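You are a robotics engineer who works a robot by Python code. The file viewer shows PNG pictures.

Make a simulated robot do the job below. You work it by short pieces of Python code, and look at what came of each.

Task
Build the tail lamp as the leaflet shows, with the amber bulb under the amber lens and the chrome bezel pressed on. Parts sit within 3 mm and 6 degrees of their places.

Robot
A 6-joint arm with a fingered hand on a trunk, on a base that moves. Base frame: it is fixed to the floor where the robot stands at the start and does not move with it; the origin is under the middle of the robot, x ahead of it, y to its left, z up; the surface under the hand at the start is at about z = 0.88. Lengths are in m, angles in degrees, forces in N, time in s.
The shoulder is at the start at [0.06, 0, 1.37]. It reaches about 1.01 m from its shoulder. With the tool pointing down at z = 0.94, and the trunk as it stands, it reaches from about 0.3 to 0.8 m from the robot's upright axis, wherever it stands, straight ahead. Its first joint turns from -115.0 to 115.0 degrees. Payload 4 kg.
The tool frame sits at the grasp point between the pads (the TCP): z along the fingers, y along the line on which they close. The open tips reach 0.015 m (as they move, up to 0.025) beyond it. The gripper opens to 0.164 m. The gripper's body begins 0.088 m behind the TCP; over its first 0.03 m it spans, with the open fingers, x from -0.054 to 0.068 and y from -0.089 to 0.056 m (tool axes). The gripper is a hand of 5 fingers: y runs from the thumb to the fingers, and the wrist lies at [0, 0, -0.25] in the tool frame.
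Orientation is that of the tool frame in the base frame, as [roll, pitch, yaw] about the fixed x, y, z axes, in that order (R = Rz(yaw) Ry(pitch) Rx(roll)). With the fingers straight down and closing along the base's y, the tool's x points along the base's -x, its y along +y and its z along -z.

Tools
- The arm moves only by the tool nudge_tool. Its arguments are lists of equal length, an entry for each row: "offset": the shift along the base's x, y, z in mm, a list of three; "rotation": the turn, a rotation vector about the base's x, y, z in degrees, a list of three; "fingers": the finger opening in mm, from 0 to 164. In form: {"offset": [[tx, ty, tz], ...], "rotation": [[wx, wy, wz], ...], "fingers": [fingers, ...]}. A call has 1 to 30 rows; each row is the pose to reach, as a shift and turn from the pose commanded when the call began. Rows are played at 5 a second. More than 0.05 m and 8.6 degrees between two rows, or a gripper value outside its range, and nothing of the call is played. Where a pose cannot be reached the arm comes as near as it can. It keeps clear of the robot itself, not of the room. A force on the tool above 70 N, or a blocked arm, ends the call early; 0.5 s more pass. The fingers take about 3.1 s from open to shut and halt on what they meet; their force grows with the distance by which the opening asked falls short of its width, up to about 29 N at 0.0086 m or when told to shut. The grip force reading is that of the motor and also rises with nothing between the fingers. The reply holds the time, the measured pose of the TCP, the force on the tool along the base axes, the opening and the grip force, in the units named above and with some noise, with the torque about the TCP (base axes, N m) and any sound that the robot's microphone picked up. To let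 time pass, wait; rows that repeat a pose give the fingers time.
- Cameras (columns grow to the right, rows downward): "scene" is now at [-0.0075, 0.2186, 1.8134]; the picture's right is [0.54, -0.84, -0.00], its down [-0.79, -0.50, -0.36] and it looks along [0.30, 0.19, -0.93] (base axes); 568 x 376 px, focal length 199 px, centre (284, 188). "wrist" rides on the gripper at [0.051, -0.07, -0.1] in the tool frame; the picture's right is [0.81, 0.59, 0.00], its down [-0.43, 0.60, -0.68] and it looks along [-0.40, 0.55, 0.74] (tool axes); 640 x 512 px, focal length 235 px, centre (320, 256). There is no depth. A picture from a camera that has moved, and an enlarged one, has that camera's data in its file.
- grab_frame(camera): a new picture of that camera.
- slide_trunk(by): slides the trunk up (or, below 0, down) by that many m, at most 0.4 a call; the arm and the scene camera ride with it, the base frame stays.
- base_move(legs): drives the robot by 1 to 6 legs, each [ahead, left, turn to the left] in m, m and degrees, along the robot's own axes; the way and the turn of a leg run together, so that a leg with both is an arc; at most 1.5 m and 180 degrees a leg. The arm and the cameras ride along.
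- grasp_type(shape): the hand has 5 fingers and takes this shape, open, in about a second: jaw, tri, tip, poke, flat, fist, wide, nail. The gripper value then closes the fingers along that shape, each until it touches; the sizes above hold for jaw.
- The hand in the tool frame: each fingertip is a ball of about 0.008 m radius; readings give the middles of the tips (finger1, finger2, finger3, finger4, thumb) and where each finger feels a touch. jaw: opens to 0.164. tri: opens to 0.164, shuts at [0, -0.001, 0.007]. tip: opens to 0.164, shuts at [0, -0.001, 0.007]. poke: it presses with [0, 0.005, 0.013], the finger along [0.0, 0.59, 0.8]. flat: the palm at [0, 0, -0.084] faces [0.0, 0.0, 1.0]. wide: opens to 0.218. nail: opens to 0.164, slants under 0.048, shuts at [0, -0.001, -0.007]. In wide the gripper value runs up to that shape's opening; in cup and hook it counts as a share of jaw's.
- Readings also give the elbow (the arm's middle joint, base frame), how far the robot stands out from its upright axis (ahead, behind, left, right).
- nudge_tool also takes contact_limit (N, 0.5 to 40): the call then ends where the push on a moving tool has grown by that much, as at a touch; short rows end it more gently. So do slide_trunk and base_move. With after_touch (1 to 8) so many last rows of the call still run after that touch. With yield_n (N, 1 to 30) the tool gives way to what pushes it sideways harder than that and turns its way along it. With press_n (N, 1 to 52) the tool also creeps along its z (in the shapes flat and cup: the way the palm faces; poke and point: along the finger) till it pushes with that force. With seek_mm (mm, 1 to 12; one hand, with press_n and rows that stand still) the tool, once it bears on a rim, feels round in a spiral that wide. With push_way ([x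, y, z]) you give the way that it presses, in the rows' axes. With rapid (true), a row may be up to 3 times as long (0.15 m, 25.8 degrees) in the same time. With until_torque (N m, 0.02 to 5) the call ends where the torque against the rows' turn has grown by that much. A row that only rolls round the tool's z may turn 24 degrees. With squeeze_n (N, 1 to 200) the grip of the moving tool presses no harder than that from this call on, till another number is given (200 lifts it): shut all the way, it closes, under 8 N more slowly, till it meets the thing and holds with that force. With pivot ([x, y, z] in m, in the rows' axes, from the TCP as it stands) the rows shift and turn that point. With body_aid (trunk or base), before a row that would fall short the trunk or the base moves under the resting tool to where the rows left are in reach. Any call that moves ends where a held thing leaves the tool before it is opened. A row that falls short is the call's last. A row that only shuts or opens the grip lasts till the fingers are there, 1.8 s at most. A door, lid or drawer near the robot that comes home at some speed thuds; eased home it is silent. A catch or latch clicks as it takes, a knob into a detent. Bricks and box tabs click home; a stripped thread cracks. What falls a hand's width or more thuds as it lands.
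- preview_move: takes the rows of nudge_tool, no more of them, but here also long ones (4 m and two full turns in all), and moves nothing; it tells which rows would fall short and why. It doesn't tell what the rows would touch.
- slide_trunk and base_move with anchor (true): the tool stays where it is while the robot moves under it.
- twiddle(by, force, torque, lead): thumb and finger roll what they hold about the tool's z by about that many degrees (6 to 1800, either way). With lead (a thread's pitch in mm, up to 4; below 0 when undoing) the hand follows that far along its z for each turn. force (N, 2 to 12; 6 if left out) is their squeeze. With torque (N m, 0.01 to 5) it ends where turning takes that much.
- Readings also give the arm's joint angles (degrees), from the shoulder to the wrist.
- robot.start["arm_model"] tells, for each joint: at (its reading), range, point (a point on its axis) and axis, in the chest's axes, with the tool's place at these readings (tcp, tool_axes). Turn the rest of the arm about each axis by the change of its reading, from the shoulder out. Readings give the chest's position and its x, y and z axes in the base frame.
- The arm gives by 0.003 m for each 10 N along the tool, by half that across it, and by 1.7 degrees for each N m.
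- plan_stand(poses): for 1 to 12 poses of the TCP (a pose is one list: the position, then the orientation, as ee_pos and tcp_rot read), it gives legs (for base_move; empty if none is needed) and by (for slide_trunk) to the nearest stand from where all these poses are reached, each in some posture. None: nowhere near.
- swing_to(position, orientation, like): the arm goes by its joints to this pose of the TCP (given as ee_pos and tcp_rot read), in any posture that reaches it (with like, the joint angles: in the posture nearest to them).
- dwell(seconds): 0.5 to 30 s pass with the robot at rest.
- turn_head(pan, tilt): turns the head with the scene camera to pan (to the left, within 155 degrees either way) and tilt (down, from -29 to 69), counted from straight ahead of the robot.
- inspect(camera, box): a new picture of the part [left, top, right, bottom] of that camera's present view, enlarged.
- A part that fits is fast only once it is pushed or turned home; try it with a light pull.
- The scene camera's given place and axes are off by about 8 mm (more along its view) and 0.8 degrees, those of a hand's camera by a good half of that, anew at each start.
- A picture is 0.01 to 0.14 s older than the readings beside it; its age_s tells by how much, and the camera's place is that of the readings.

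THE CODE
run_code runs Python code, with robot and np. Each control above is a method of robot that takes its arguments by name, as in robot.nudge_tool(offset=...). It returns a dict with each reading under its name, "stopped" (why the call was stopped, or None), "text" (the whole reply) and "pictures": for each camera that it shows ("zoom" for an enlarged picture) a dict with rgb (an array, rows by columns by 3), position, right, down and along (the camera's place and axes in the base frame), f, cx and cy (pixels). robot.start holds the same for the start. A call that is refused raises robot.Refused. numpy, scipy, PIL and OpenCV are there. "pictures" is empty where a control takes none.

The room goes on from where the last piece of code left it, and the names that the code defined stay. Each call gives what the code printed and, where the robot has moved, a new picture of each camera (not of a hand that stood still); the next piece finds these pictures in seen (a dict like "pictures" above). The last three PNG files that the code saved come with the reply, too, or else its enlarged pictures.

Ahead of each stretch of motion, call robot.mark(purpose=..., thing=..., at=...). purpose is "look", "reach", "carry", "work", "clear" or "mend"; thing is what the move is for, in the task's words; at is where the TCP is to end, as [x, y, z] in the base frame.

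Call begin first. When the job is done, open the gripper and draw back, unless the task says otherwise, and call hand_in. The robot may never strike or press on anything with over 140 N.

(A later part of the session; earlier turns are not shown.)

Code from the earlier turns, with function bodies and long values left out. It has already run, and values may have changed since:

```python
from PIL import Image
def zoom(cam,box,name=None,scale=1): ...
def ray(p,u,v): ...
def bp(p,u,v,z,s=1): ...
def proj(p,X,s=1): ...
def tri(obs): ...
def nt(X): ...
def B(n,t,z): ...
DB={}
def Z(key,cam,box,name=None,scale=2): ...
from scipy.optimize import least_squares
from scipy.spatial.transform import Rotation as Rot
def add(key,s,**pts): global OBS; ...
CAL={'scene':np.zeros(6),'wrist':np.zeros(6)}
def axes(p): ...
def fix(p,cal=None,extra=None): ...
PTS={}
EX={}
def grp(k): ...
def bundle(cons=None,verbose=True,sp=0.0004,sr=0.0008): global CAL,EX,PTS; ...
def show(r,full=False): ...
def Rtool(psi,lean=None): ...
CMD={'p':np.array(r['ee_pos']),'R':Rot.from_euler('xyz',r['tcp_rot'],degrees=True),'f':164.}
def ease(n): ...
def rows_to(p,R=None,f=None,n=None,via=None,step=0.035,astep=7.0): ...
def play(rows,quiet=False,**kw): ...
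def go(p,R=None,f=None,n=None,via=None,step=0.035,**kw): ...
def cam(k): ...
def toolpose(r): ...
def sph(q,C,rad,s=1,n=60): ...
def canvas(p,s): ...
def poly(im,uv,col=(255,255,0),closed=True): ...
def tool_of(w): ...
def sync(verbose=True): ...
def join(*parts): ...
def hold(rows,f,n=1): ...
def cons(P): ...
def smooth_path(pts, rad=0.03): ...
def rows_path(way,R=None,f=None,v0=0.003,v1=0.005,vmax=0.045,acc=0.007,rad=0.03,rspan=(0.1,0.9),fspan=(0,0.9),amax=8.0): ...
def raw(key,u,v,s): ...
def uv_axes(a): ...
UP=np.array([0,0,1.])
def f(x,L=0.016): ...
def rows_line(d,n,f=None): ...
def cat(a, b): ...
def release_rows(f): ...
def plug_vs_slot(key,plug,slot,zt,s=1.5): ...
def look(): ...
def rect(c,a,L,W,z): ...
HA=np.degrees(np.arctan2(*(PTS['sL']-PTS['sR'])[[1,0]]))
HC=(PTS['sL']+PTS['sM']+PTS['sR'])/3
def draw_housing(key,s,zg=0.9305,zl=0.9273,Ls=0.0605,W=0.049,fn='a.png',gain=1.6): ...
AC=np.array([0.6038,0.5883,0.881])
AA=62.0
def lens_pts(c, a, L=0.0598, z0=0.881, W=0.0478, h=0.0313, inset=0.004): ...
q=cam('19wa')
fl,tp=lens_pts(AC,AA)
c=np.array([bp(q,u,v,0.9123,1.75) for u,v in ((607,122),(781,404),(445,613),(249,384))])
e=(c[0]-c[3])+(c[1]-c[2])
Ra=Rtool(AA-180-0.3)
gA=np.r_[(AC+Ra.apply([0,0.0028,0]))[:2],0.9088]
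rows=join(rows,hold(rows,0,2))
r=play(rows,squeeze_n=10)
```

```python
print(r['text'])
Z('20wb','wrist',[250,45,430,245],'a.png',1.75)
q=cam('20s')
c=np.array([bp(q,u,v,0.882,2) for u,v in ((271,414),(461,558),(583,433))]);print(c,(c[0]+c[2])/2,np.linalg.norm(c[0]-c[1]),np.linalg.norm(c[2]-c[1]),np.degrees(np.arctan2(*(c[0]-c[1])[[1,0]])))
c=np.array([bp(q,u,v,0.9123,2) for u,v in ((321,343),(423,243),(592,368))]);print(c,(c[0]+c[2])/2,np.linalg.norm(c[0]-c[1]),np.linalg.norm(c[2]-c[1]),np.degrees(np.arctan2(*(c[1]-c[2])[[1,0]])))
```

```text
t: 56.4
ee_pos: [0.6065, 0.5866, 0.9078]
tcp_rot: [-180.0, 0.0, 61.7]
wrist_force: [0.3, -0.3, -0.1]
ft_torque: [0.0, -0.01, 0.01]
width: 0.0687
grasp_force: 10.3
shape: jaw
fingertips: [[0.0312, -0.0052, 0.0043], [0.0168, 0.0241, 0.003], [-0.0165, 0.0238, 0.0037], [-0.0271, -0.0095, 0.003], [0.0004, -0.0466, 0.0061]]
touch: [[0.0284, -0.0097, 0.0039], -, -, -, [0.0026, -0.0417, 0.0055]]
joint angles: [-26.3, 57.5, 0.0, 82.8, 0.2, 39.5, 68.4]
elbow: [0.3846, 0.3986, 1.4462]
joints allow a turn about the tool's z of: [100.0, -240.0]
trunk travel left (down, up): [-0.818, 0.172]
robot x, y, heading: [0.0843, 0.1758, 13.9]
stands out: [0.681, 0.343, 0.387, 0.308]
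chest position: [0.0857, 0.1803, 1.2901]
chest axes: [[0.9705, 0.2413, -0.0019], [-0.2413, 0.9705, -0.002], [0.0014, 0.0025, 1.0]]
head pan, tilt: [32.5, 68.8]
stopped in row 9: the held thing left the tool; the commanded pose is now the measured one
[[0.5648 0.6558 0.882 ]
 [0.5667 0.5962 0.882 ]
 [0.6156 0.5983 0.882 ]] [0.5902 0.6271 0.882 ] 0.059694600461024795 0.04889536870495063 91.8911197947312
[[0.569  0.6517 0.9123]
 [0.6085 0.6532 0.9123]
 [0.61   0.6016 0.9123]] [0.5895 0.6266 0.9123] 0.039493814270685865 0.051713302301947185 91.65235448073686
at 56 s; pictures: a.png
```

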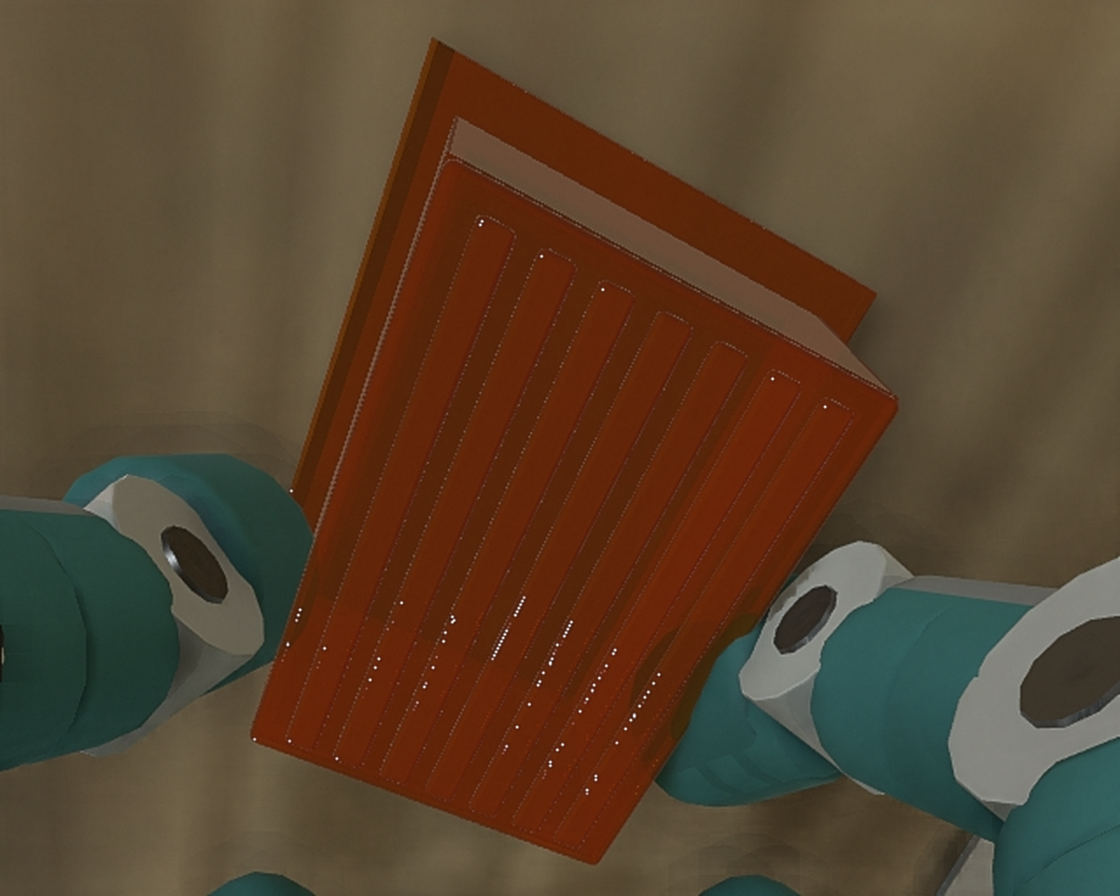

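```python
q=cam('20wb');c=np.array([bp(q,u,v,0.9123,1.75) for u,v in ((447,157),(899,398),(597,865),(250,739))]);e=(c[0]-c[3])+(c[1]-c[2]);print(c.mean(0),np.degrees(np.arctan2(e[1],e[0])),np.linalg.norm(e)/2)
AC=np.array([0.5899,0.6268,0.881]);AA=91.8
CMD['p']=np.array([0.6063,0.5867,0.9085]);CMD['R']=Rot.from_euler('xyz',r['tcp_rot'],degrees=True);CMD['f']=69.
Ra=Rtool(AA-180)
gA=np.r_[(AC+Ra.apply([0,0.0028,0]))[:2],0.9088]
robot.mark(purpose="mend",thing="amber lens",at=list(gA))
r=play(release_rows(115))
Z('21wb','wrist',[230,35,450,255],'a.png',1.5)
```

```text
[0.5902 0.6257 0.9123] 92.39790578345907 0.051872551013713394
t: 57.5
ee_pos: [0.6064, 0.5866, 0.908]
tcp_rot: [-180.0, 0.0, 61.7]
wrist_force: [0.9, -0.6, -0.6]
mean force: [-0.14, -0.1, 0.01]
ft_torque: [0.02, 0.02, 0.0]
width: 0.1144
grasp_force: 0.0
fingertips: [[0.0622, -0.0195, 0.0052], [0.0383, 0.0524, 0.007], [-0.0378, 0.0527, 0.0053], [-0.0614, -0.0196, 0.0064], [-0.0003, -0.0647, 0.0065]]
joint angles: [-26.3, 57.4, 0.0, 82.8, 0.2, 39.5, 68.4]
joints allow a turn about the tool's z of: [100.0, -240.0]
cmd [0.6063 0.5867 0.9085] meas-cmd mm [ 0.1 -0.1 -0.5]
at 58 s; pictures: scene, wrist, a.png
```

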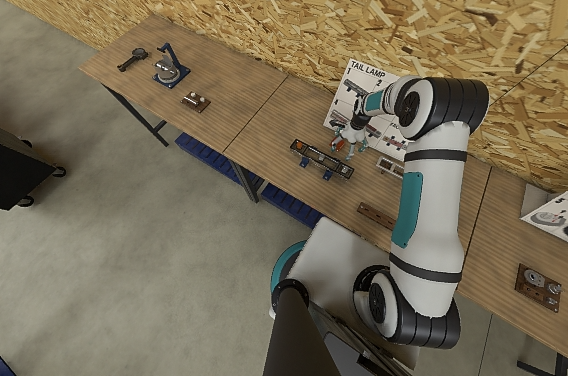

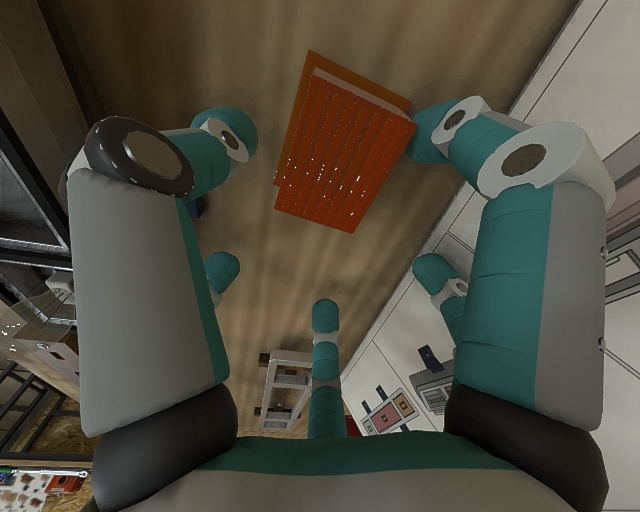

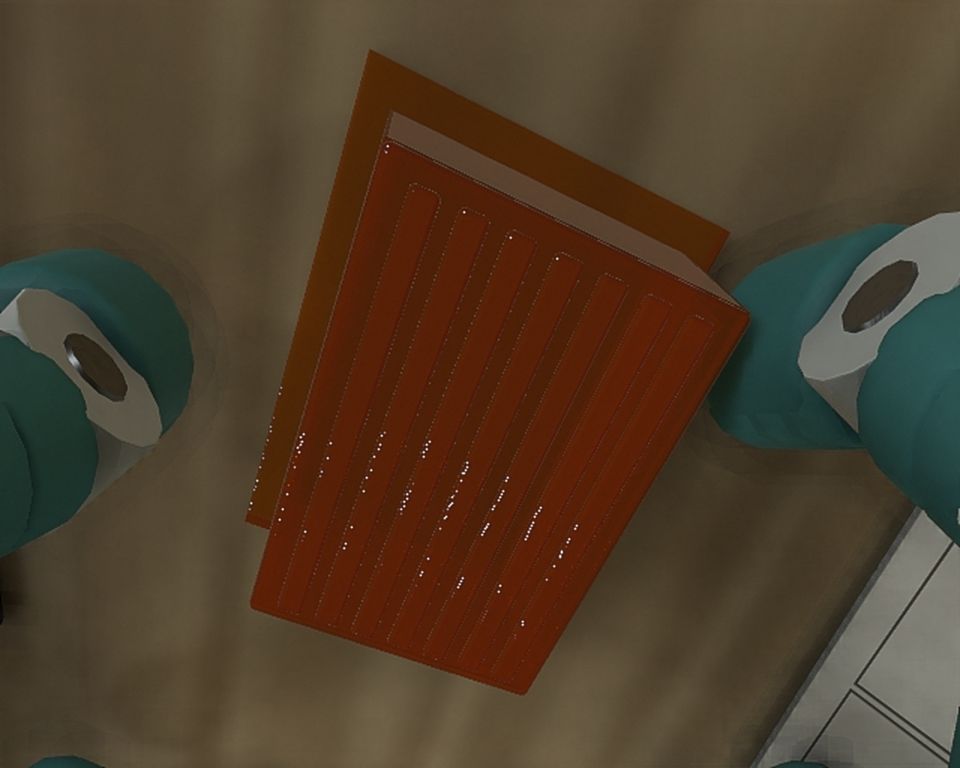

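```python
q=cam('21wb');c=np.array([bp(q,u,v,0.9123,1.5) for u,v in ((384,137),(752,315),(525,696),(249,607))]);e=(c[0]-c[3])+(c[1]-c[2]);print(c.mean(0),np.degrees(np.arctan2(e[1],e[0])),np.linalg.norm(e)/2)
AC=np.r_[c.mean(0)[:2],0.881];AA=np.degrees(np.arctan2(e[1],e[0]))-0.2
Ra=Rtool(AA-180)
gA=np.r_[(AC+Ra.apply([0,0.0028,0]))[:2],0.9088]
rows=rows_path([np.r_[CMD['p'][:2],0.958],np.r_[gA[:2],0.962]],Ra,140,v0=0.006,v1=0.005,acc=0.005,rad=0.012,rspan=(0.3,1.0),fspan=(0.3,1))
print(np.array(rows['offset']).round(0).tolist())
r=play(rows)
r=show(robot.grasp_type(shape="tri"));CMD['f']=164.
p,R=look()
Z('22wa','wrist',[255,110,405,260],'a.png',1.5)
Z('22s','scene',[310,124,366,168],'b.png',2)
```

```text
[0.59   0.6274 0.9123] 94.83291924670382 0.05188446556369835
[[0.0, 0.0, 3.0], [0.0, 0.0, 10.0], [0.0, 0.0, 19.0], [0.0, 0.0, 30.0], [-1.0, 3.0, 44.0], [-5.0, 14.0, 50.0], [-8.0, 25.0, 52.0], [-11.0, 33.0, 53.0], [-13.0, 38.0, 53.0], [-13.0, 41.0, 54.0]]
t: 60.0
ee_pos: [0.5934, 0.6277, 0.9624]
tcp_rot: [-179.5, 0.0, 94.8]
wrist_force: [-0.1, 0.4, 0.0]
ft_torque: [-0.02, -0.02, -0.03]
width: 0.1379
grasp_force: 0.0
fingertips: [[0.0742, -0.0241, 0.0075], [0.0458, 0.0628, 0.007], [-0.0461, 0.063, 0.0068], [-0.0732, -0.0237, 0.0068], [-0.0009, -0.0779, 0.0073]]
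joint angles: [-29.9, 53.8, 0.0, 80.0, 0.4, 46.3, 38.8]
joints allow a turn about the tool's z of: [130.0, -210.0]
cmd [0.5928 0.6276 0.962 ] meas-cmd mm [0.584 0.069 0.4  ]
t: 60.9
ee_pos: [0.5934, 0.6278, 0.9625]
tcp_rot: [-179.5, 0.0, 94.8]
wrist_force: [-1.1, 0.2, -1.0]
ft_torque: [-0.02, 0.02, 0.01]
width: 0.1639
grasp_force: 0.0
fingertips: [[0.1101, -0.0361, -0.0078], [0.0526, 0.0732, 0.0068], [-0.0529, 0.0728, 0.0068], [-0.1111, -0.0358, -0.01], [-0.0006, -0.0903, 0.0071]]
joint angles: [-29.9, 53.8, 0.0, 80.0, 0.4, 46.3, 38.9]
cam-derived [0.5927 0.6289 0.9622] -cmd mm [-0.1556  1.3171  0.2299] [ 0.0053  0.3614 -0.0049]
at 61 s; pictures: scene, wrist, a.png, b.png
```

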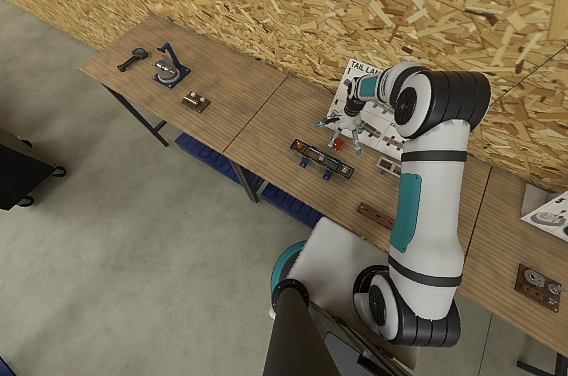

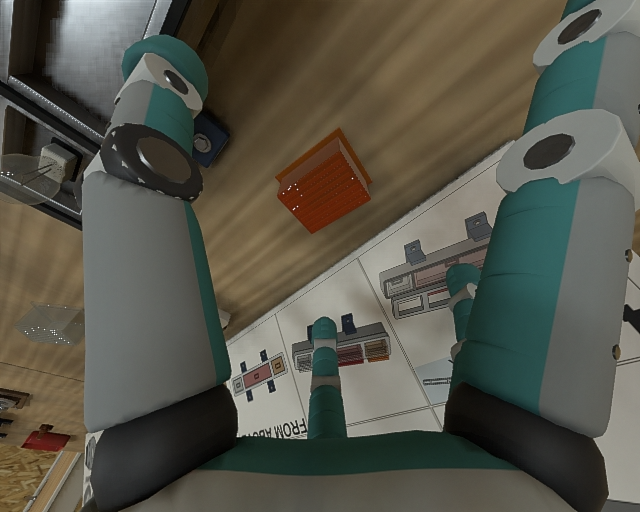

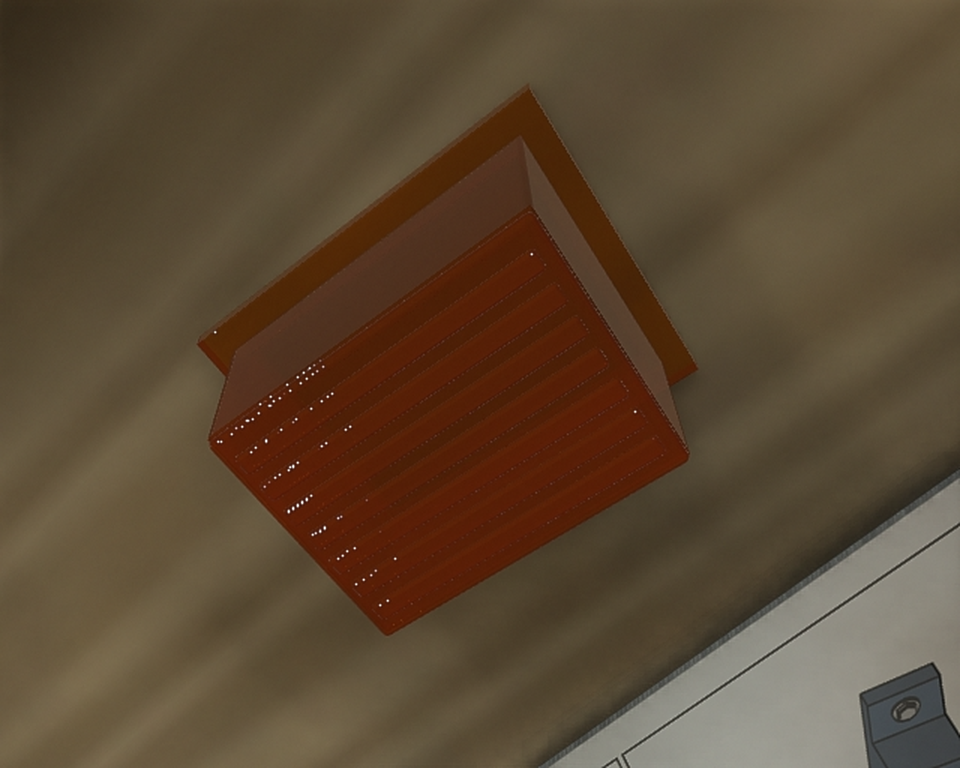

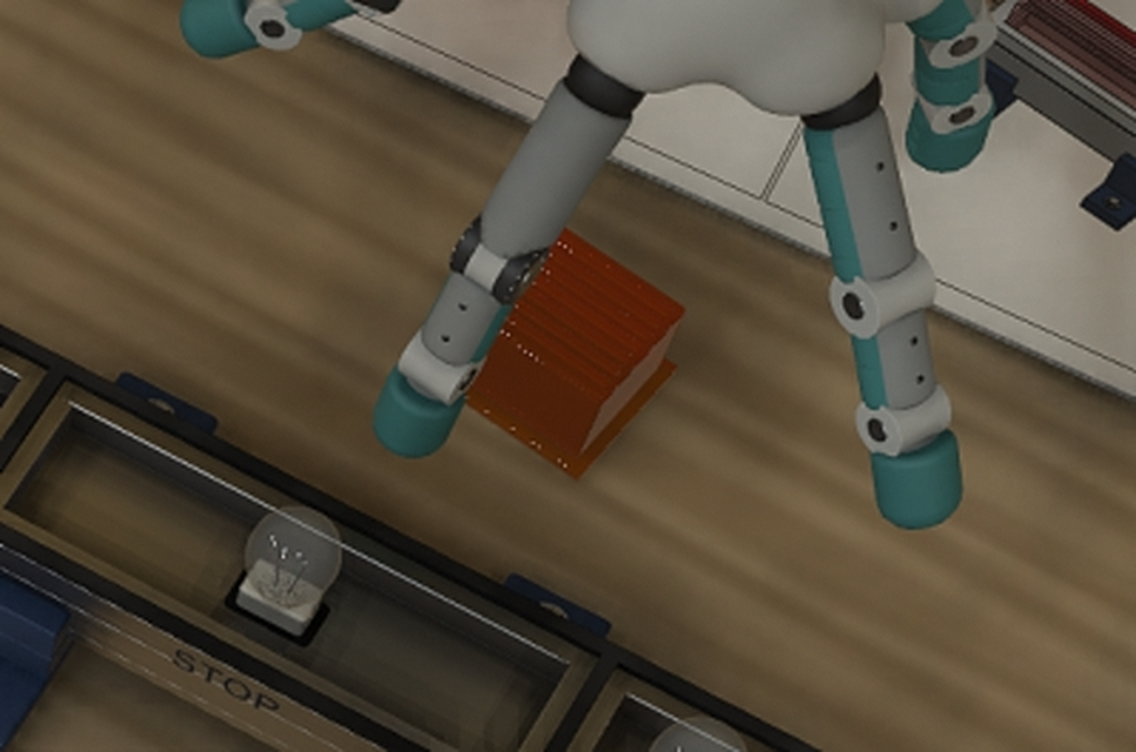

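```python
def camtool(key):
    # calibrated camera in the tool frame
    q=fix(DB[key]);p,R=tool_of(DB[key]);o=dict(q)
    o.update(position=(q['position']-p)@R,right=q['right']@R,down=q['down']@R,along=q['along']@R);return o
def lens_model(L=0.0598):
    # lens frame: x left along the long axis, y far, z down; origin at the bottom middle
    W=0.0478;M={}
    for n,(sx,sy) in dict(nl=(1,-1),fl=(1,1),fr=(-1,1),nr=(-1,-1)).items():
        M['B'+n]=np.array([sx*L/2,sy*W/2,0]);M['F'+n]=np.array([sx*L/2,sy*W/2,-0.002])
        M['W'+n]=np.array([sx*(L/2-0.0039),sy*(W/2-0.0041),-0.002]);M['T'+n]=np.array([sx*(L/2-0.0039),sy*(W/2-0.0041),-0.0313])
    return M
def fit_pose(q,s,M,pts,x0,prior=None):
    def f(x):
        R=Rot.from_rotvec(x[3:]).as_matrix()
        res=np.concatenate([(proj(q,x[:3]+R@M[n],s)-uv)/2 for n,uv in pts.items()])
        if prior is not None: res=np.r_[res,(x-x0)/prior]
        return res
    sol=least_squares(f,x0,x_scale=0.001);print('pose mm',sol.x[:3]*1000,'deg',np.degrees(sol.x[3:]),'res',np.round(sol.fun[:2*len(pts)]*2,1))
    return sol.x
x=fit_pose(camtool('22wa'),1.5,lens_model(),dict(Tnl=(533,209),Tfl=(690,459),Tfr=(386,636),Tnr=(208,440),Bnl=(529,84),Fnr=(197,343),Ffl=(698,369),Wnl=(521,137)),np.array([0,-0.003,0.081,0,0,0]))
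c=CMD['p']+CMD['R'].apply(x[:3]);print(c,AC)
```

```text
pose mm [ 0.5705 -2.3555 82.2399] deg [-0.6402  0.0605  0.1442] res [ 0.2 -0.   0.5 -1.9 -1.7 -0.8 -1.2  2.4  0.3  1.5  1.2 -0.2 -0.6  0.5
  1.  -1.6]
[0.5904 0.628  0.8798] [0.59   0.6274 0.881 ]
at 61 s; pictures: none, as the robot has not moved
```

```python
Ra=Rot.from_rotvec([0,-0.2,0],degrees=True)*Rtool(AA-180-0.1)
gA=np.r_[CMD['p'][:2]+[0.0003,0.0005],0.9088]
rows=rows_path([gA],Ra,68,v0=0.001,v1=0.002,acc=0.0015,vmax=0.008,fspan=(0,0.75),rspan=(0,1))
print(np.array(rows['offset'])[:,2].round(0).tolist(),rows['fingers'])
r=play(rows)
p,R=look()
Z('23wa','wrist',[255,150,415,300],'a.png',1.5)
```

```text
[-1.0, -3.0, -7.0, -11.0, -17.0, -24.0, -31.0, -38.0, -44.0, -48.0, -51.0, -53.0] [153.33, 142.67, 132.0, 121.33, 110.67, 100.0, 89.33, 78.67, 68.0, 68.0, 68.0, 68.0]
t: 64.4
ee_pos: [0.5944, 0.629, 0.9091]
tcp_rot: [-179.8, -0.3, 94.7]
wrist_force: [0.6, 0.1, 0.3]
ft_torque: [0.06, -0.01, 0.03]
width: 0.0682
grasp_force: 0.1
fingertips: [[0.1109, -0.0358, -0.0082], [0.0247, 0.0339, 0.0066], [-0.0244, 0.034, 0.0071], [-0.1119, -0.0366, -0.0095], [0.0004, -0.0414, 0.0071]]
joint angles: [-29.9, 59.7, 0.0, 77.8, 0.5, 42.3, 38.9]
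joints allow a turn about the tool's z of: [130.0, -210.0]
cmd [0.5931 0.6281 0.9088] meas-cmd mm [1.284 0.869 0.3  ]
cam-derived [0.5934 0.6296 0.9097] -cmd mm [0.3087 1.4472 0.8779] [0.164  0.3491 0.2127]
at 64 s; pictures: scene, wrist, a.png
```

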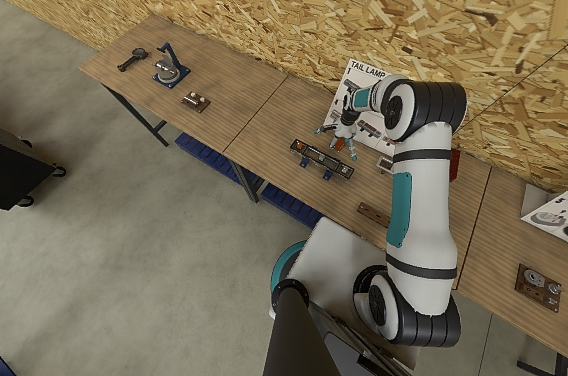

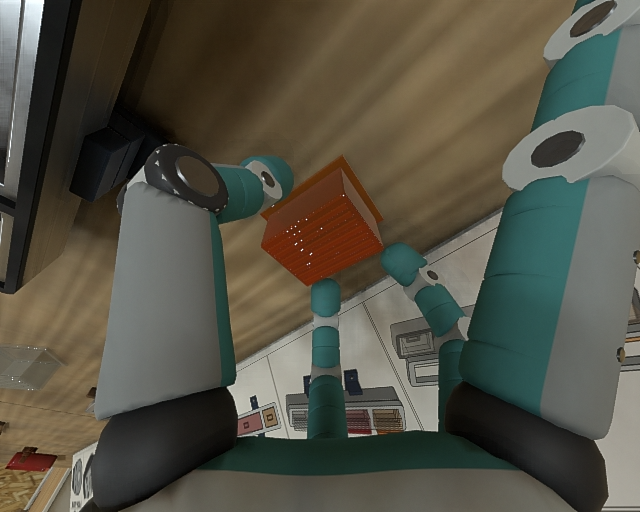

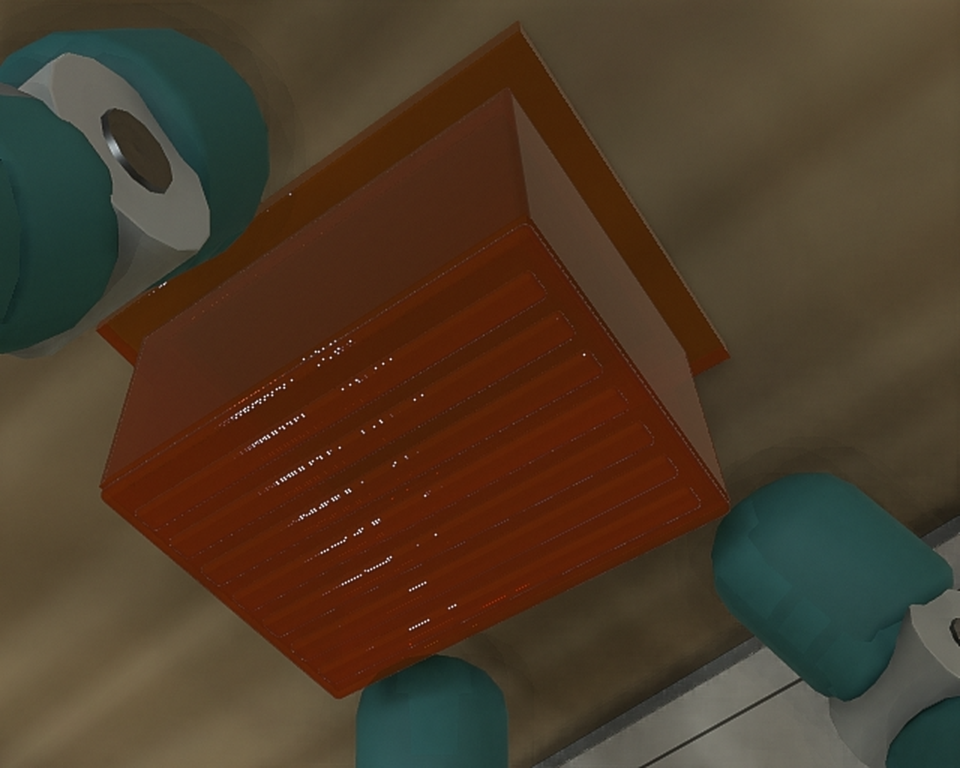

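```python
x=fit_pose(camtool('23wa'),1.5,lens_model(),dict(Tnl=(528,222),Tfl=(731,509),Tfr=(340,699),Tnr=(100,493),Bnl=(519,21),Fnr=(97,330),Ffl=(731,355),Wnl=(510,88)),np.array([0,-0.003,0.028,0,0,0]))
robot.mark(purpose="reach",thing="amber lens",at=list(CMD['p']))
fs=[56,47,41,35]
r=play(dict(offset=[[0,0,0]]*4,rotation=[[0,0,0]]*4,fingers=fs),squeeze_n=7)
Z('24wa','wrist',[255,150,415,300],'a.png',1.5)
```

```text
pose mm [-0.4166 -3.038  29.5891] deg [-0.2174  0.1301 -0.2754] res [ 0.4  0.5  2.3 -1.6 -2.4 -1.5 -1.2  1.3 -0.4  2.1  1.8 -0.2  0.1  1.
 -0.8 -2. ]
t: 66.9
ee_pos: [0.5944, 0.6289, 0.9089]
tcp_rot: [-179.8, -0.3, 94.7]
wrist_force: [0.3, -0.1, 0.1]
mean force: [-0.12, 0.07, 0.19]
ft_torque: [-0.01, -0.01, 0.0]
width: 0.045
grasp_force: 7.5
fingertips: [[0.1017, -0.0336, -0.0022], [0.0161, 0.0224, 0.0061], [-0.0157, 0.0231, 0.0054], [-0.0979, -0.0325, 0.0016], [0.0001, -0.0293, 0.0065]]
touch: [-, [0.016, 0.0171, 0.0064], [-0.0159, 0.0165, 0.0066], -, [-0.0004, -0.0225, 0.0062]]
joint angles: [-29.9, 59.7, 0.0, 77.8, 0.5, 42.3, 38.8]
joints allow a turn about the tool's z of: [130.0, -210.0]
cmd [0.5931 0.6281 0.9088] meas-cmd mm [1.284 0.769 0.1  ]
at 67 s; pictures: scene, wrist, a.png
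```

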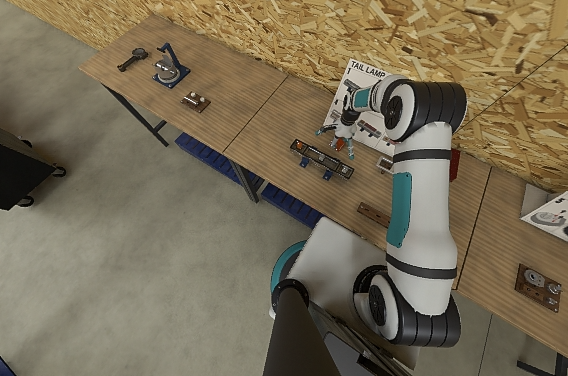

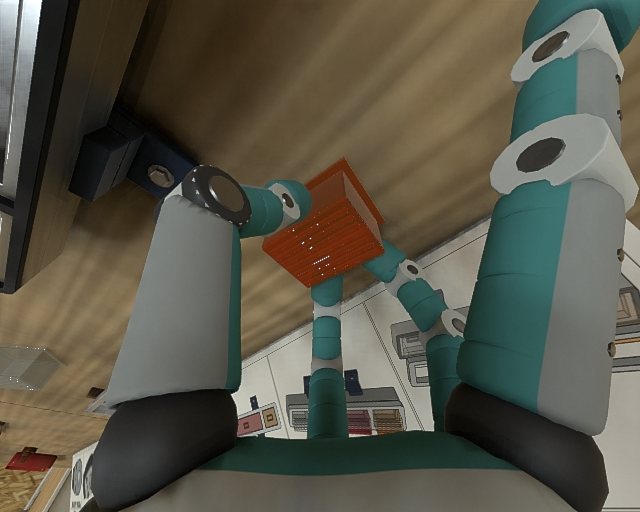

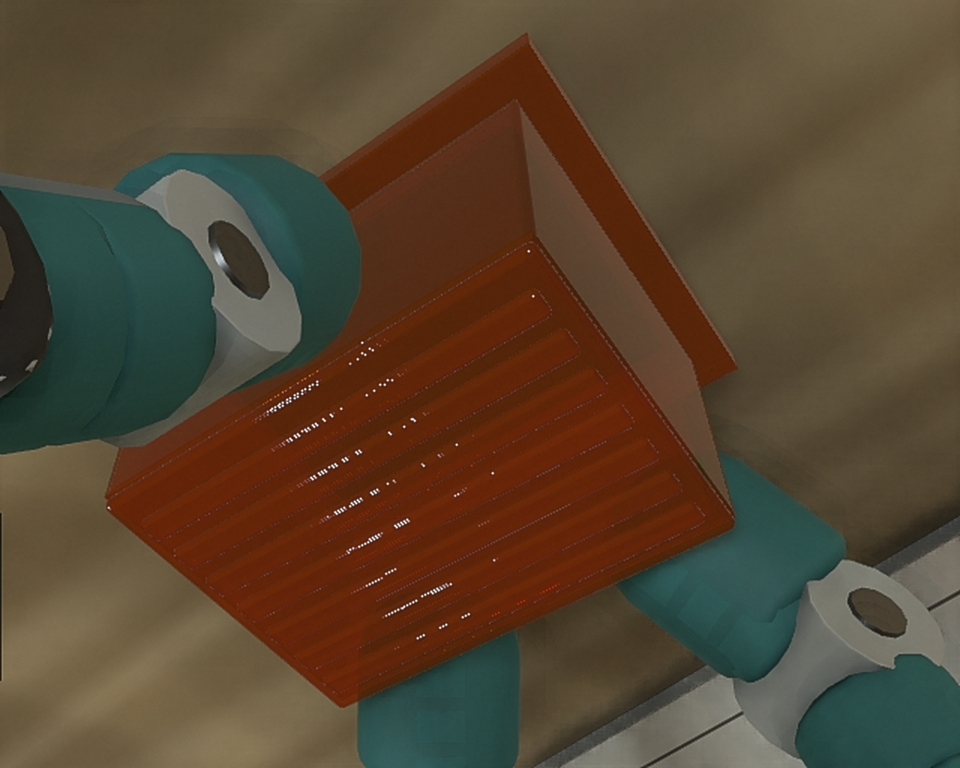

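```python
xA=fit_pose(camtool('24wa'),1.5,lens_model(),dict(Tnl=(534,238),Tfl=(736,524),Tfr=(343,708),Tnr=(105,504),Bnl=(527,33),Ffl=(738,368),Wnl=(517,100)),x)
CMD['p']=CMD['p']+np.array([0.5,0.8,0.3])/1000
Rh=Rtool(HA-180)
def tool_for(c,x,Rw=None):
    Rw=Rh if Rw is None else Rw
    R=Rw*Rot.from_rotvec(x[3:]).inv(); return np.array(c)-R.apply(x[:3]),R
HT=uv_axes(HA)[0];HN=-uv_axes(HA)[1]
cellL=np.r_[(HC+HT*0.1158)[:2],0.9273];cellM=np.r_[HC[:2],0.9273];cellR=np.r_[(HC-HT*0.1158)[:2],0.9273]
pre,Rg=tool_for(cellL+[0,0,0.008],xA)
rows=rows_path([np.r_[CMD['p'][:2],1.012],np.r_[pre[:2],1.012],pre],Rg,35,v0=0.003,v1=0.003,acc=0.006,rad=0.022,rspan=(0.2,0.75))
print(np.array(rows['offset']).round(0).tolist(),pre)
robot.mark(purpose="carry",thing="amber lens",at=list(pre-[0,0,0.008]))
r=play(rows)
p,R=look()
Z('25wa','wrist',[235,130,425,310],'a.png',1.75)
Z('25s','scene',[286,130,322,160],'b.png',2)
```

```text
pose mm [-0.2568 -1.8301 28.7448] deg [-0.5272  0.7841 -0.2927] res [-0.4  0.6  2.3 -1.7 -1.5 -1.1 -1.   0.2 -0.1  2.9  0.5  0.2  0.1 -1.5]
[[0.0, 0.0, 3.0], [0.0, 0.0, 11.0], [0.0, 0.0, 25.0], [0.0, 0.0, 45.0], [0.0, 0.0, 70.0], [-10.0, 6.0, 96.0], [-40.0, 26.0, 102.0], [-75.0, 49.0, 103.0], [-106.0, 69.0, 103.0], [-131.0, 85.0, 101.0], [-152.0, 99.0, 95.0], [-161.0, 105.0, 80.0], [-161.0, 105.0, 66.0], [-161.0, 105.0, 58.0], [-161.0, 105.0, 55.0]] [0.4327 0.7335 0.964 ]
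t: 70.4
ee_pos: [0.4319, 0.7334, 0.9637]
tcp_rot: [-179.2, 0.4, 103.7]
wrist_force: [0.2, 0.7, 0.1]
ft_torque: [-0.02, 0.01, -0.04]
width: 0.0446
grasp_force: 6.8
fingertips: [[0.0893, -0.0288, 0.0048], [0.0171, 0.0228, 0.0059], [-0.0157, 0.0231, 0.0054], [-0.0972, -0.0307, 0.0016], [0.0001, -0.0293, 0.0065]]
touch: [-, [0.0168, 0.0171, 0.0053], [-0.0156, 0.0172, 0.0062], -, [-0.0001, -0.0235, 0.0062]]
joint angles: [-47.6, 52.1, 0.0, 83.1, 0.5, 45.5, 47.7]
joints allow a turn about the tool's z of: [120.0, -220.0]
cmd [0.4327 0.7335 0.964 ] meas-cmd mm [-0.792 -0.1   -0.321]
cam-derived [0.4315 0.7342 0.9646] -cmd mm [-1.1499  0.7356  0.569 ] [0.3248 0.349  0.2217]
at 70 s; pictures: scene, wrist, a.png, b.png
```

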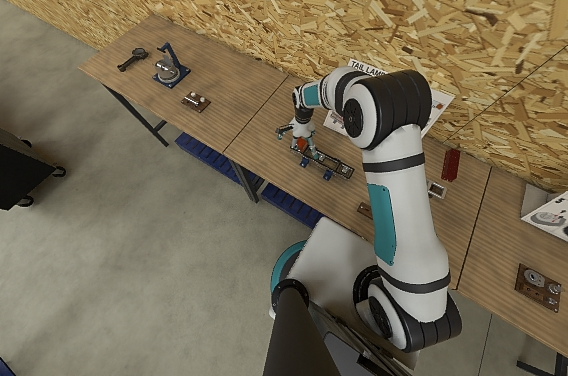

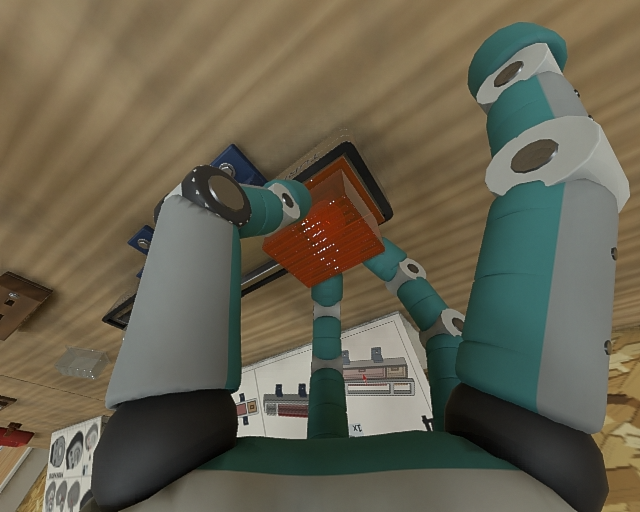

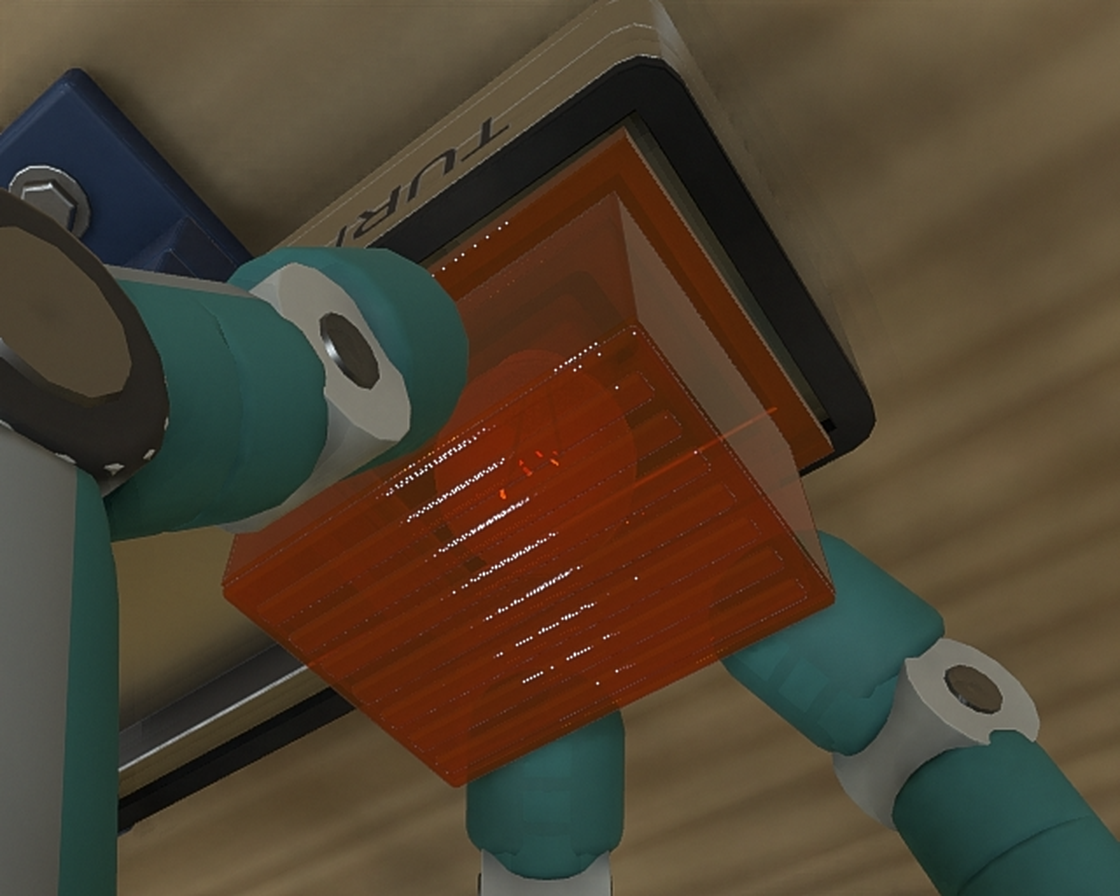

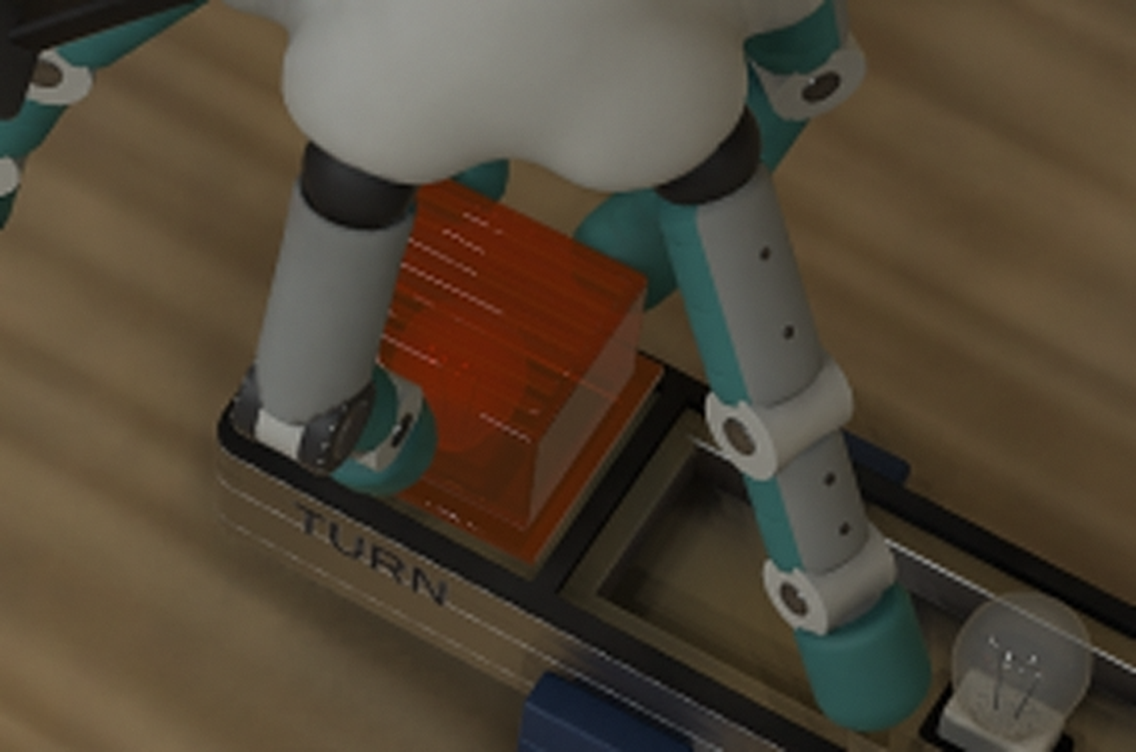

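```python
def bright(key,s,fn,g=2.0):
    im=canvas(DB[key],s).astype(float)/255;Image.fromarray((np.clip(im**0.7*g*0.62,0,1)*255).astype(np.uint8)).save(fn)
Z('25w1','wrist',[300,135,405,240]);bright('25w1',1.75,'a.png')
Z('25w2','wrist',[90,205,190,340]);bright('25w2',1.75,'b.png')
bright('25s',2,'c.png')
```

```text
at 70 s; pictures: a.png, b.png, c.png
```

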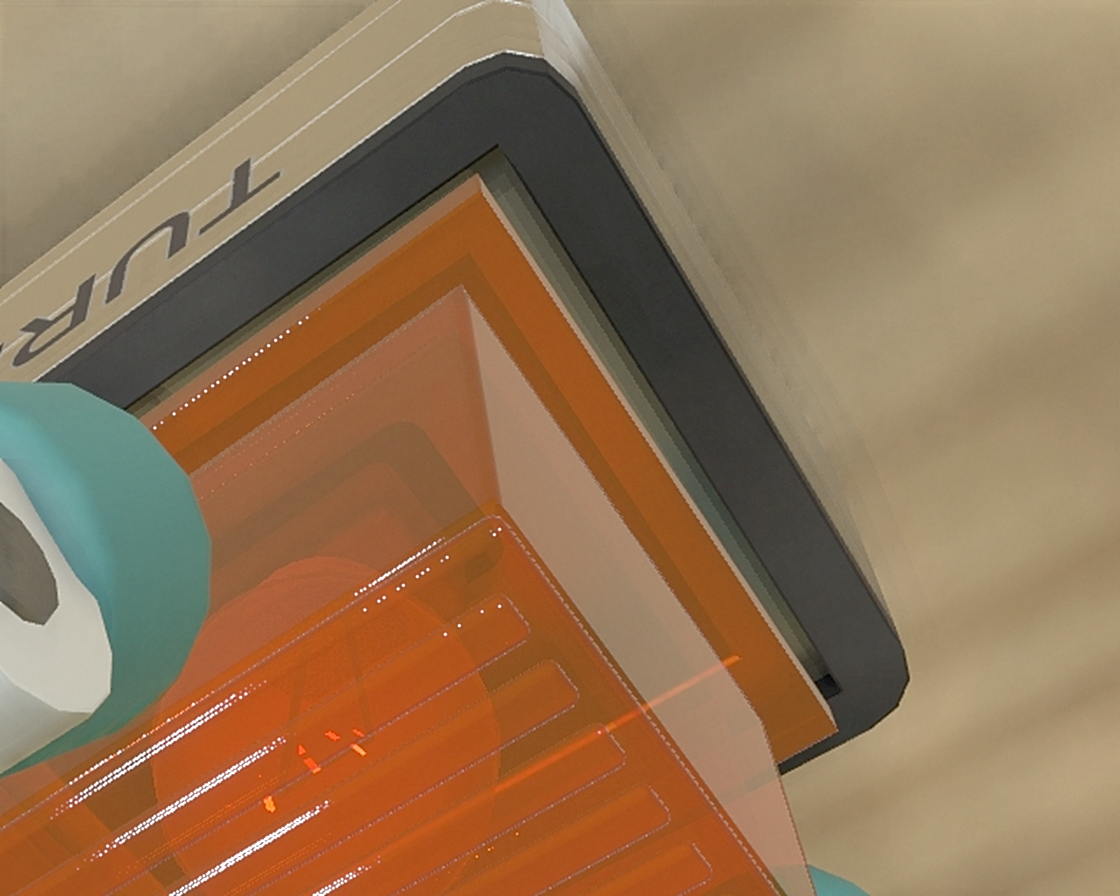

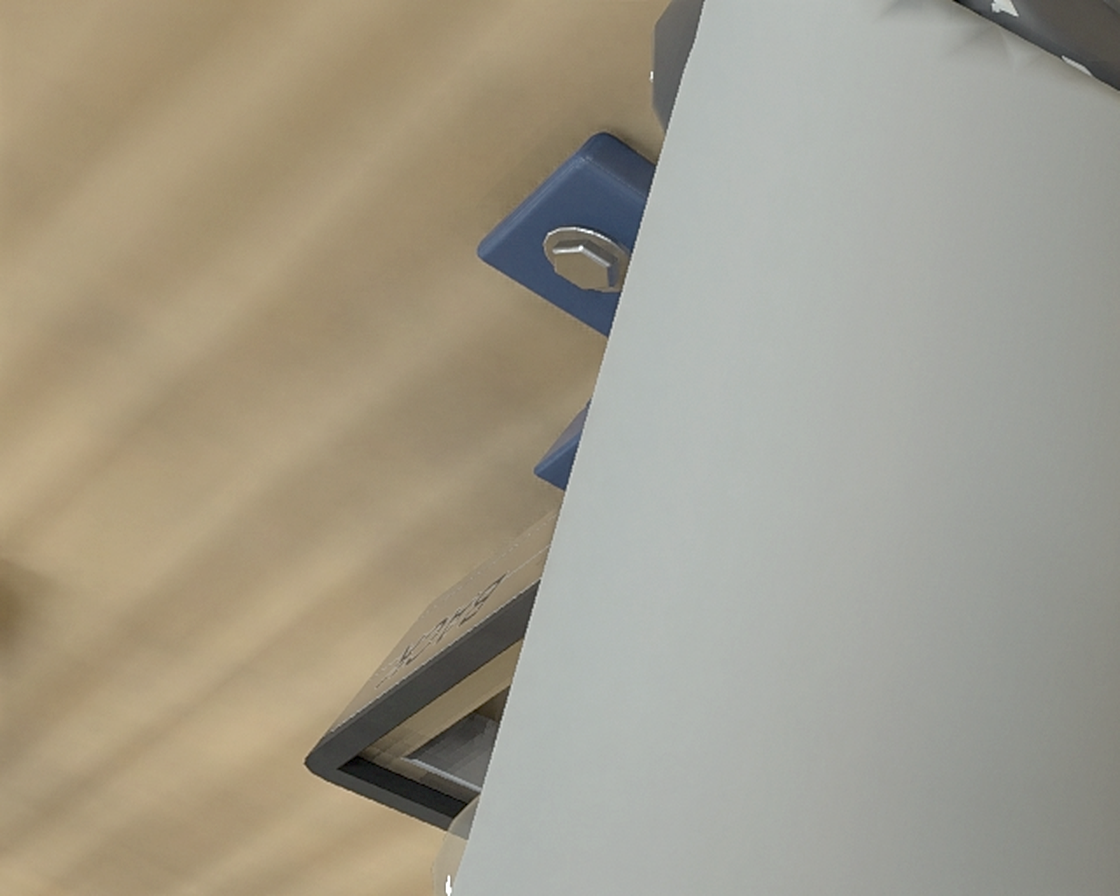

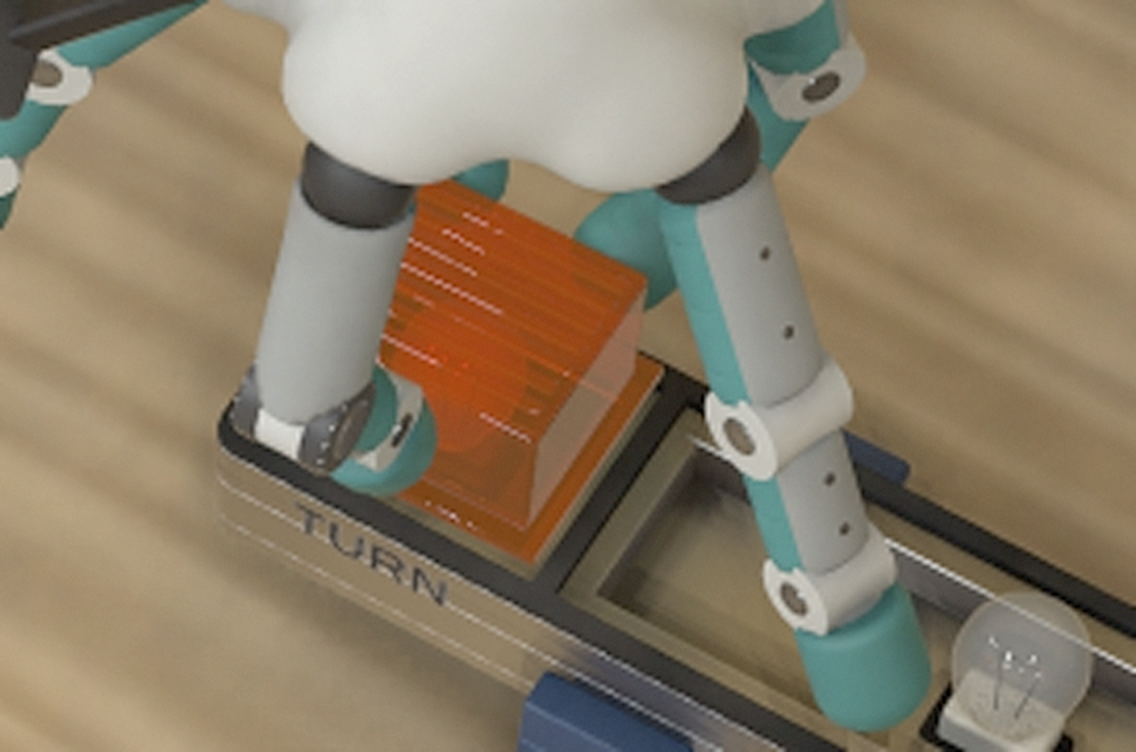

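```python
def pnp(obs,sp=0.0008,sr=0.0012):
    # obs: (key, scale, X, (u,v)); returns the group's extra pose
    def f(e): return np.r_[np.concatenate([(proj(fix(DB[k],CAL,e),np.array(X))-np.array(uv)/s)/0.8 for k,s,X,uv in obs]),e/np.array([sp]*3+[sr]*3)]
    sol=least_squares(f,np.zeros(6),x_scale=0.001);EX[grp(obs[0][0])]=sol.x
    print('extra',sol.x[:3]*1000,np.degrees(sol.x[3:]),'res',np.round(sol.fun[:-6]*0.8,1))
def H(n,t,z): return np.r_[(HC+HN*n/1000+HT*t/1000)[:2],z]
def hc(X): return np.array([(X-HC)@HN*1000,(X-HC)@HT*1000,X[2]*1000])
def fit_world(obs,M,c0,R0=None,prior=(0.005,0.005,0.005,0.05,0.05,0.05)):
    R0=Rh if R0 is None else R0
    def f(x):
        R=(Rot.from_rotvec(x[3:])*R0).as_matrix()
        return np.r_[np.concatenate([(proj(cam(k),c0+x[:3]+R@M[n])-np.array(uv)/s)/w for k,s,w,pts in obs for n,uv in pts.items()]),x/np.array(prior)]
    sol=least_squares(f,np.zeros(6),x_scale=0.001);x=sol.x
    print('offset n,t,z mm',np.array([x[:3]@HN,x[:3]@HT,x[2]])*1000,'rot about n,t,z',np.degrees([x[3:]@HN,x[3:]@HT,x[5]]),'res',np.round(sol.fun[:-6],1))
    return x
pnp([('25w1',1.75,H(-19.2,140.6,0.9272),(468,253)),('25w1',1.75,H(19.2,140.6,0.9272),(740,658)),('25w2',1.75,PTS['cRnr'],(400,759)),('25w2',1.75,PTS['boltNR'],(585,264)),('25wa',1.75,PTS['boltNL'],(48,201))])
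q=cam('25w1')
for uv in ((498,143),(841,693)): print('gasket',hc(bp(q,*uv,0.9305,1.75)))
print('gasket Rnr',hc(bp(cam('25w2'),335,768,0.9305,1.75)))
LM=lens_model()
ow=[('25w1',1.75,1.0,dict(Bnl=(479,173),Ffl=(838,733),Wnl=(465,285))),('25wa',1.75,1.5,dict(Tnl=(636,324),Tfl=(836,598),Tfr=(456,788),Tnr=(222,594)))]
x=fit_world(ow,LM,cellL)
pnp([('25s',2,PTS['cMfl'],(708,445)),('25s',2,H(-19.2,75,0.9272),(598,594))],sp=0.001)
os_=[('25s',2,1.5,dict(Bnr=(531,566),Ffr=(664,368),Tfr=(646,279),Tnr=(538,441),Wnr=(529,529)))]
x2=fit_world(ow+os_,LM,cellL)
for uv in ((527,581),(665,385)): print('gasket scene',hc(bp(cam('25s'),*uv,0.9305,2)))
```

```text
extra [ 0.3666 -1.4559  0.0896] [-0.0777 -0.045   0.0272] res [ 1.  -1.1 -1.2  0.4 -0.2  0.8  0.7 -1.1 -0.7  2.3]
gasket [-25.0564 146.2078 930.5   ]
gasket [ 24.2758 146.1077 930.5   ]
gasket Rnr [ -25.294  -144.6218  930.5   ]
offset n,t,z mm [-1.5917 -0.4601  9.1381] rot about n,t,z [-0.6873  0.4608  0.6615] res [ 0.2  2.6  0.5 -1.4 -0.4 -1.3  0.4 -0.3  1.2  0.6 -1.2  0.  -1.3 -0.8]
extra [-0.2676  0.5628  0.1502] [0.0431 0.0015 0.0621] res [-2.2 -2.   2.   1.9]
offset n,t,z mm [-2.022  -0.329   9.9159] rot about n,t,z [-1.0185  0.6658  0.451 ] res [ 0.7  1.2  0.5 -1.  -0.  -2.4  1.6 -0.4  2.   1.  -1.5  1.1 -2.1 -0.
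  2.8  0.1  2.2  0.3  3.2  0.2  2.   0.1  1.2  1.6]
gasket scene [-25.2675  87.5554 930.5   ]
gasket scene [ 24.2025  87.109  930.5   ]
at 70 s; pictures: none, as the robot has not moved
```

```python
def corr_rows(dn,dt,rot,zz,lever,f,k=2):
    # rot: degrees about n,t,z ; lever: depth of the part's bottom under the TCP
    w=rot[0]*HN+rot[1]*HT+rot[2]*UP
    d=dn*HN+dt*HT-np.cross(np.radians(w),[0,0,-lever])
    return dict(offset=[(d*min(1,(i+1)/k)+[0,0,-z]).round(3).tolist() for i,z in enumerate(zz)],rotation=[(w*min(1,(i+1)/k)).round(3).tolist() for i in range(len(zz))],fingers=[float(f)]*len(zz))
robot.mark(purpose="carry",thing="amber lens",at=list(CMD['p']-[0,0,0.009]))
c0=CMD['p'].copy()
r=play(corr_rows(1.4,0.2,(0.6,-0.5,-0.5),(1,2.5,4.5,6.5,8.5,10,11.5),28.7,35),contact_limit=4)
p,R=look()
Z('26w1','wrist',[300,135,405,240]);bright('26w1',1.75,'a.png')
Z('26s','scene',[286,130,322,160]);bright('26s',2,'b.png')
```

```text
t: 72.5
ee_pos: [0.4333, 0.7336, 0.9558]
tcp_rot: [-179.6, 0.2, 103.1]
wrist_force: [0.5, 0.2, 2.5]
ft_torque: [0.05, 0.02, -0.01]
width: 0.0447
grasp_force: 6.6
fingertips: [[0.0893, -0.0288, 0.0048], [0.0171, 0.0228, 0.0059], [-0.0157, 0.0231, 0.0054], [-0.0972, -0.0307, 0.0016], [0.0001, -0.0293, 0.0065]]
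touch: [-, [0.0172, 0.0169, 0.0057], [-0.0172, 0.0173, 0.0059], -, [0.0004, -0.0229, 0.0057]]
joint angles: [-47.6, 52.9, 0.0, 83.1, 0.3, 44.3, 48.3]
joints allow a turn about the tool's z of: [120.0, -220.0]
stopped in row 7: the force on the tool changed by as much as was asked; the commanded pose now lies on the row's line, as far along as the tool got
cmd [0.4333 0.7336 0.9558] meas-cmd mm [0. 0. 0.]
cam-derived [0.4333 0.7328 0.9551] -cmd mm [ 0.0127 -0.8137 -0.712 ] [-0.0187  0.01   -0.0313]
at 72 s; pictures: scene, wrist, a.png, b.png
```

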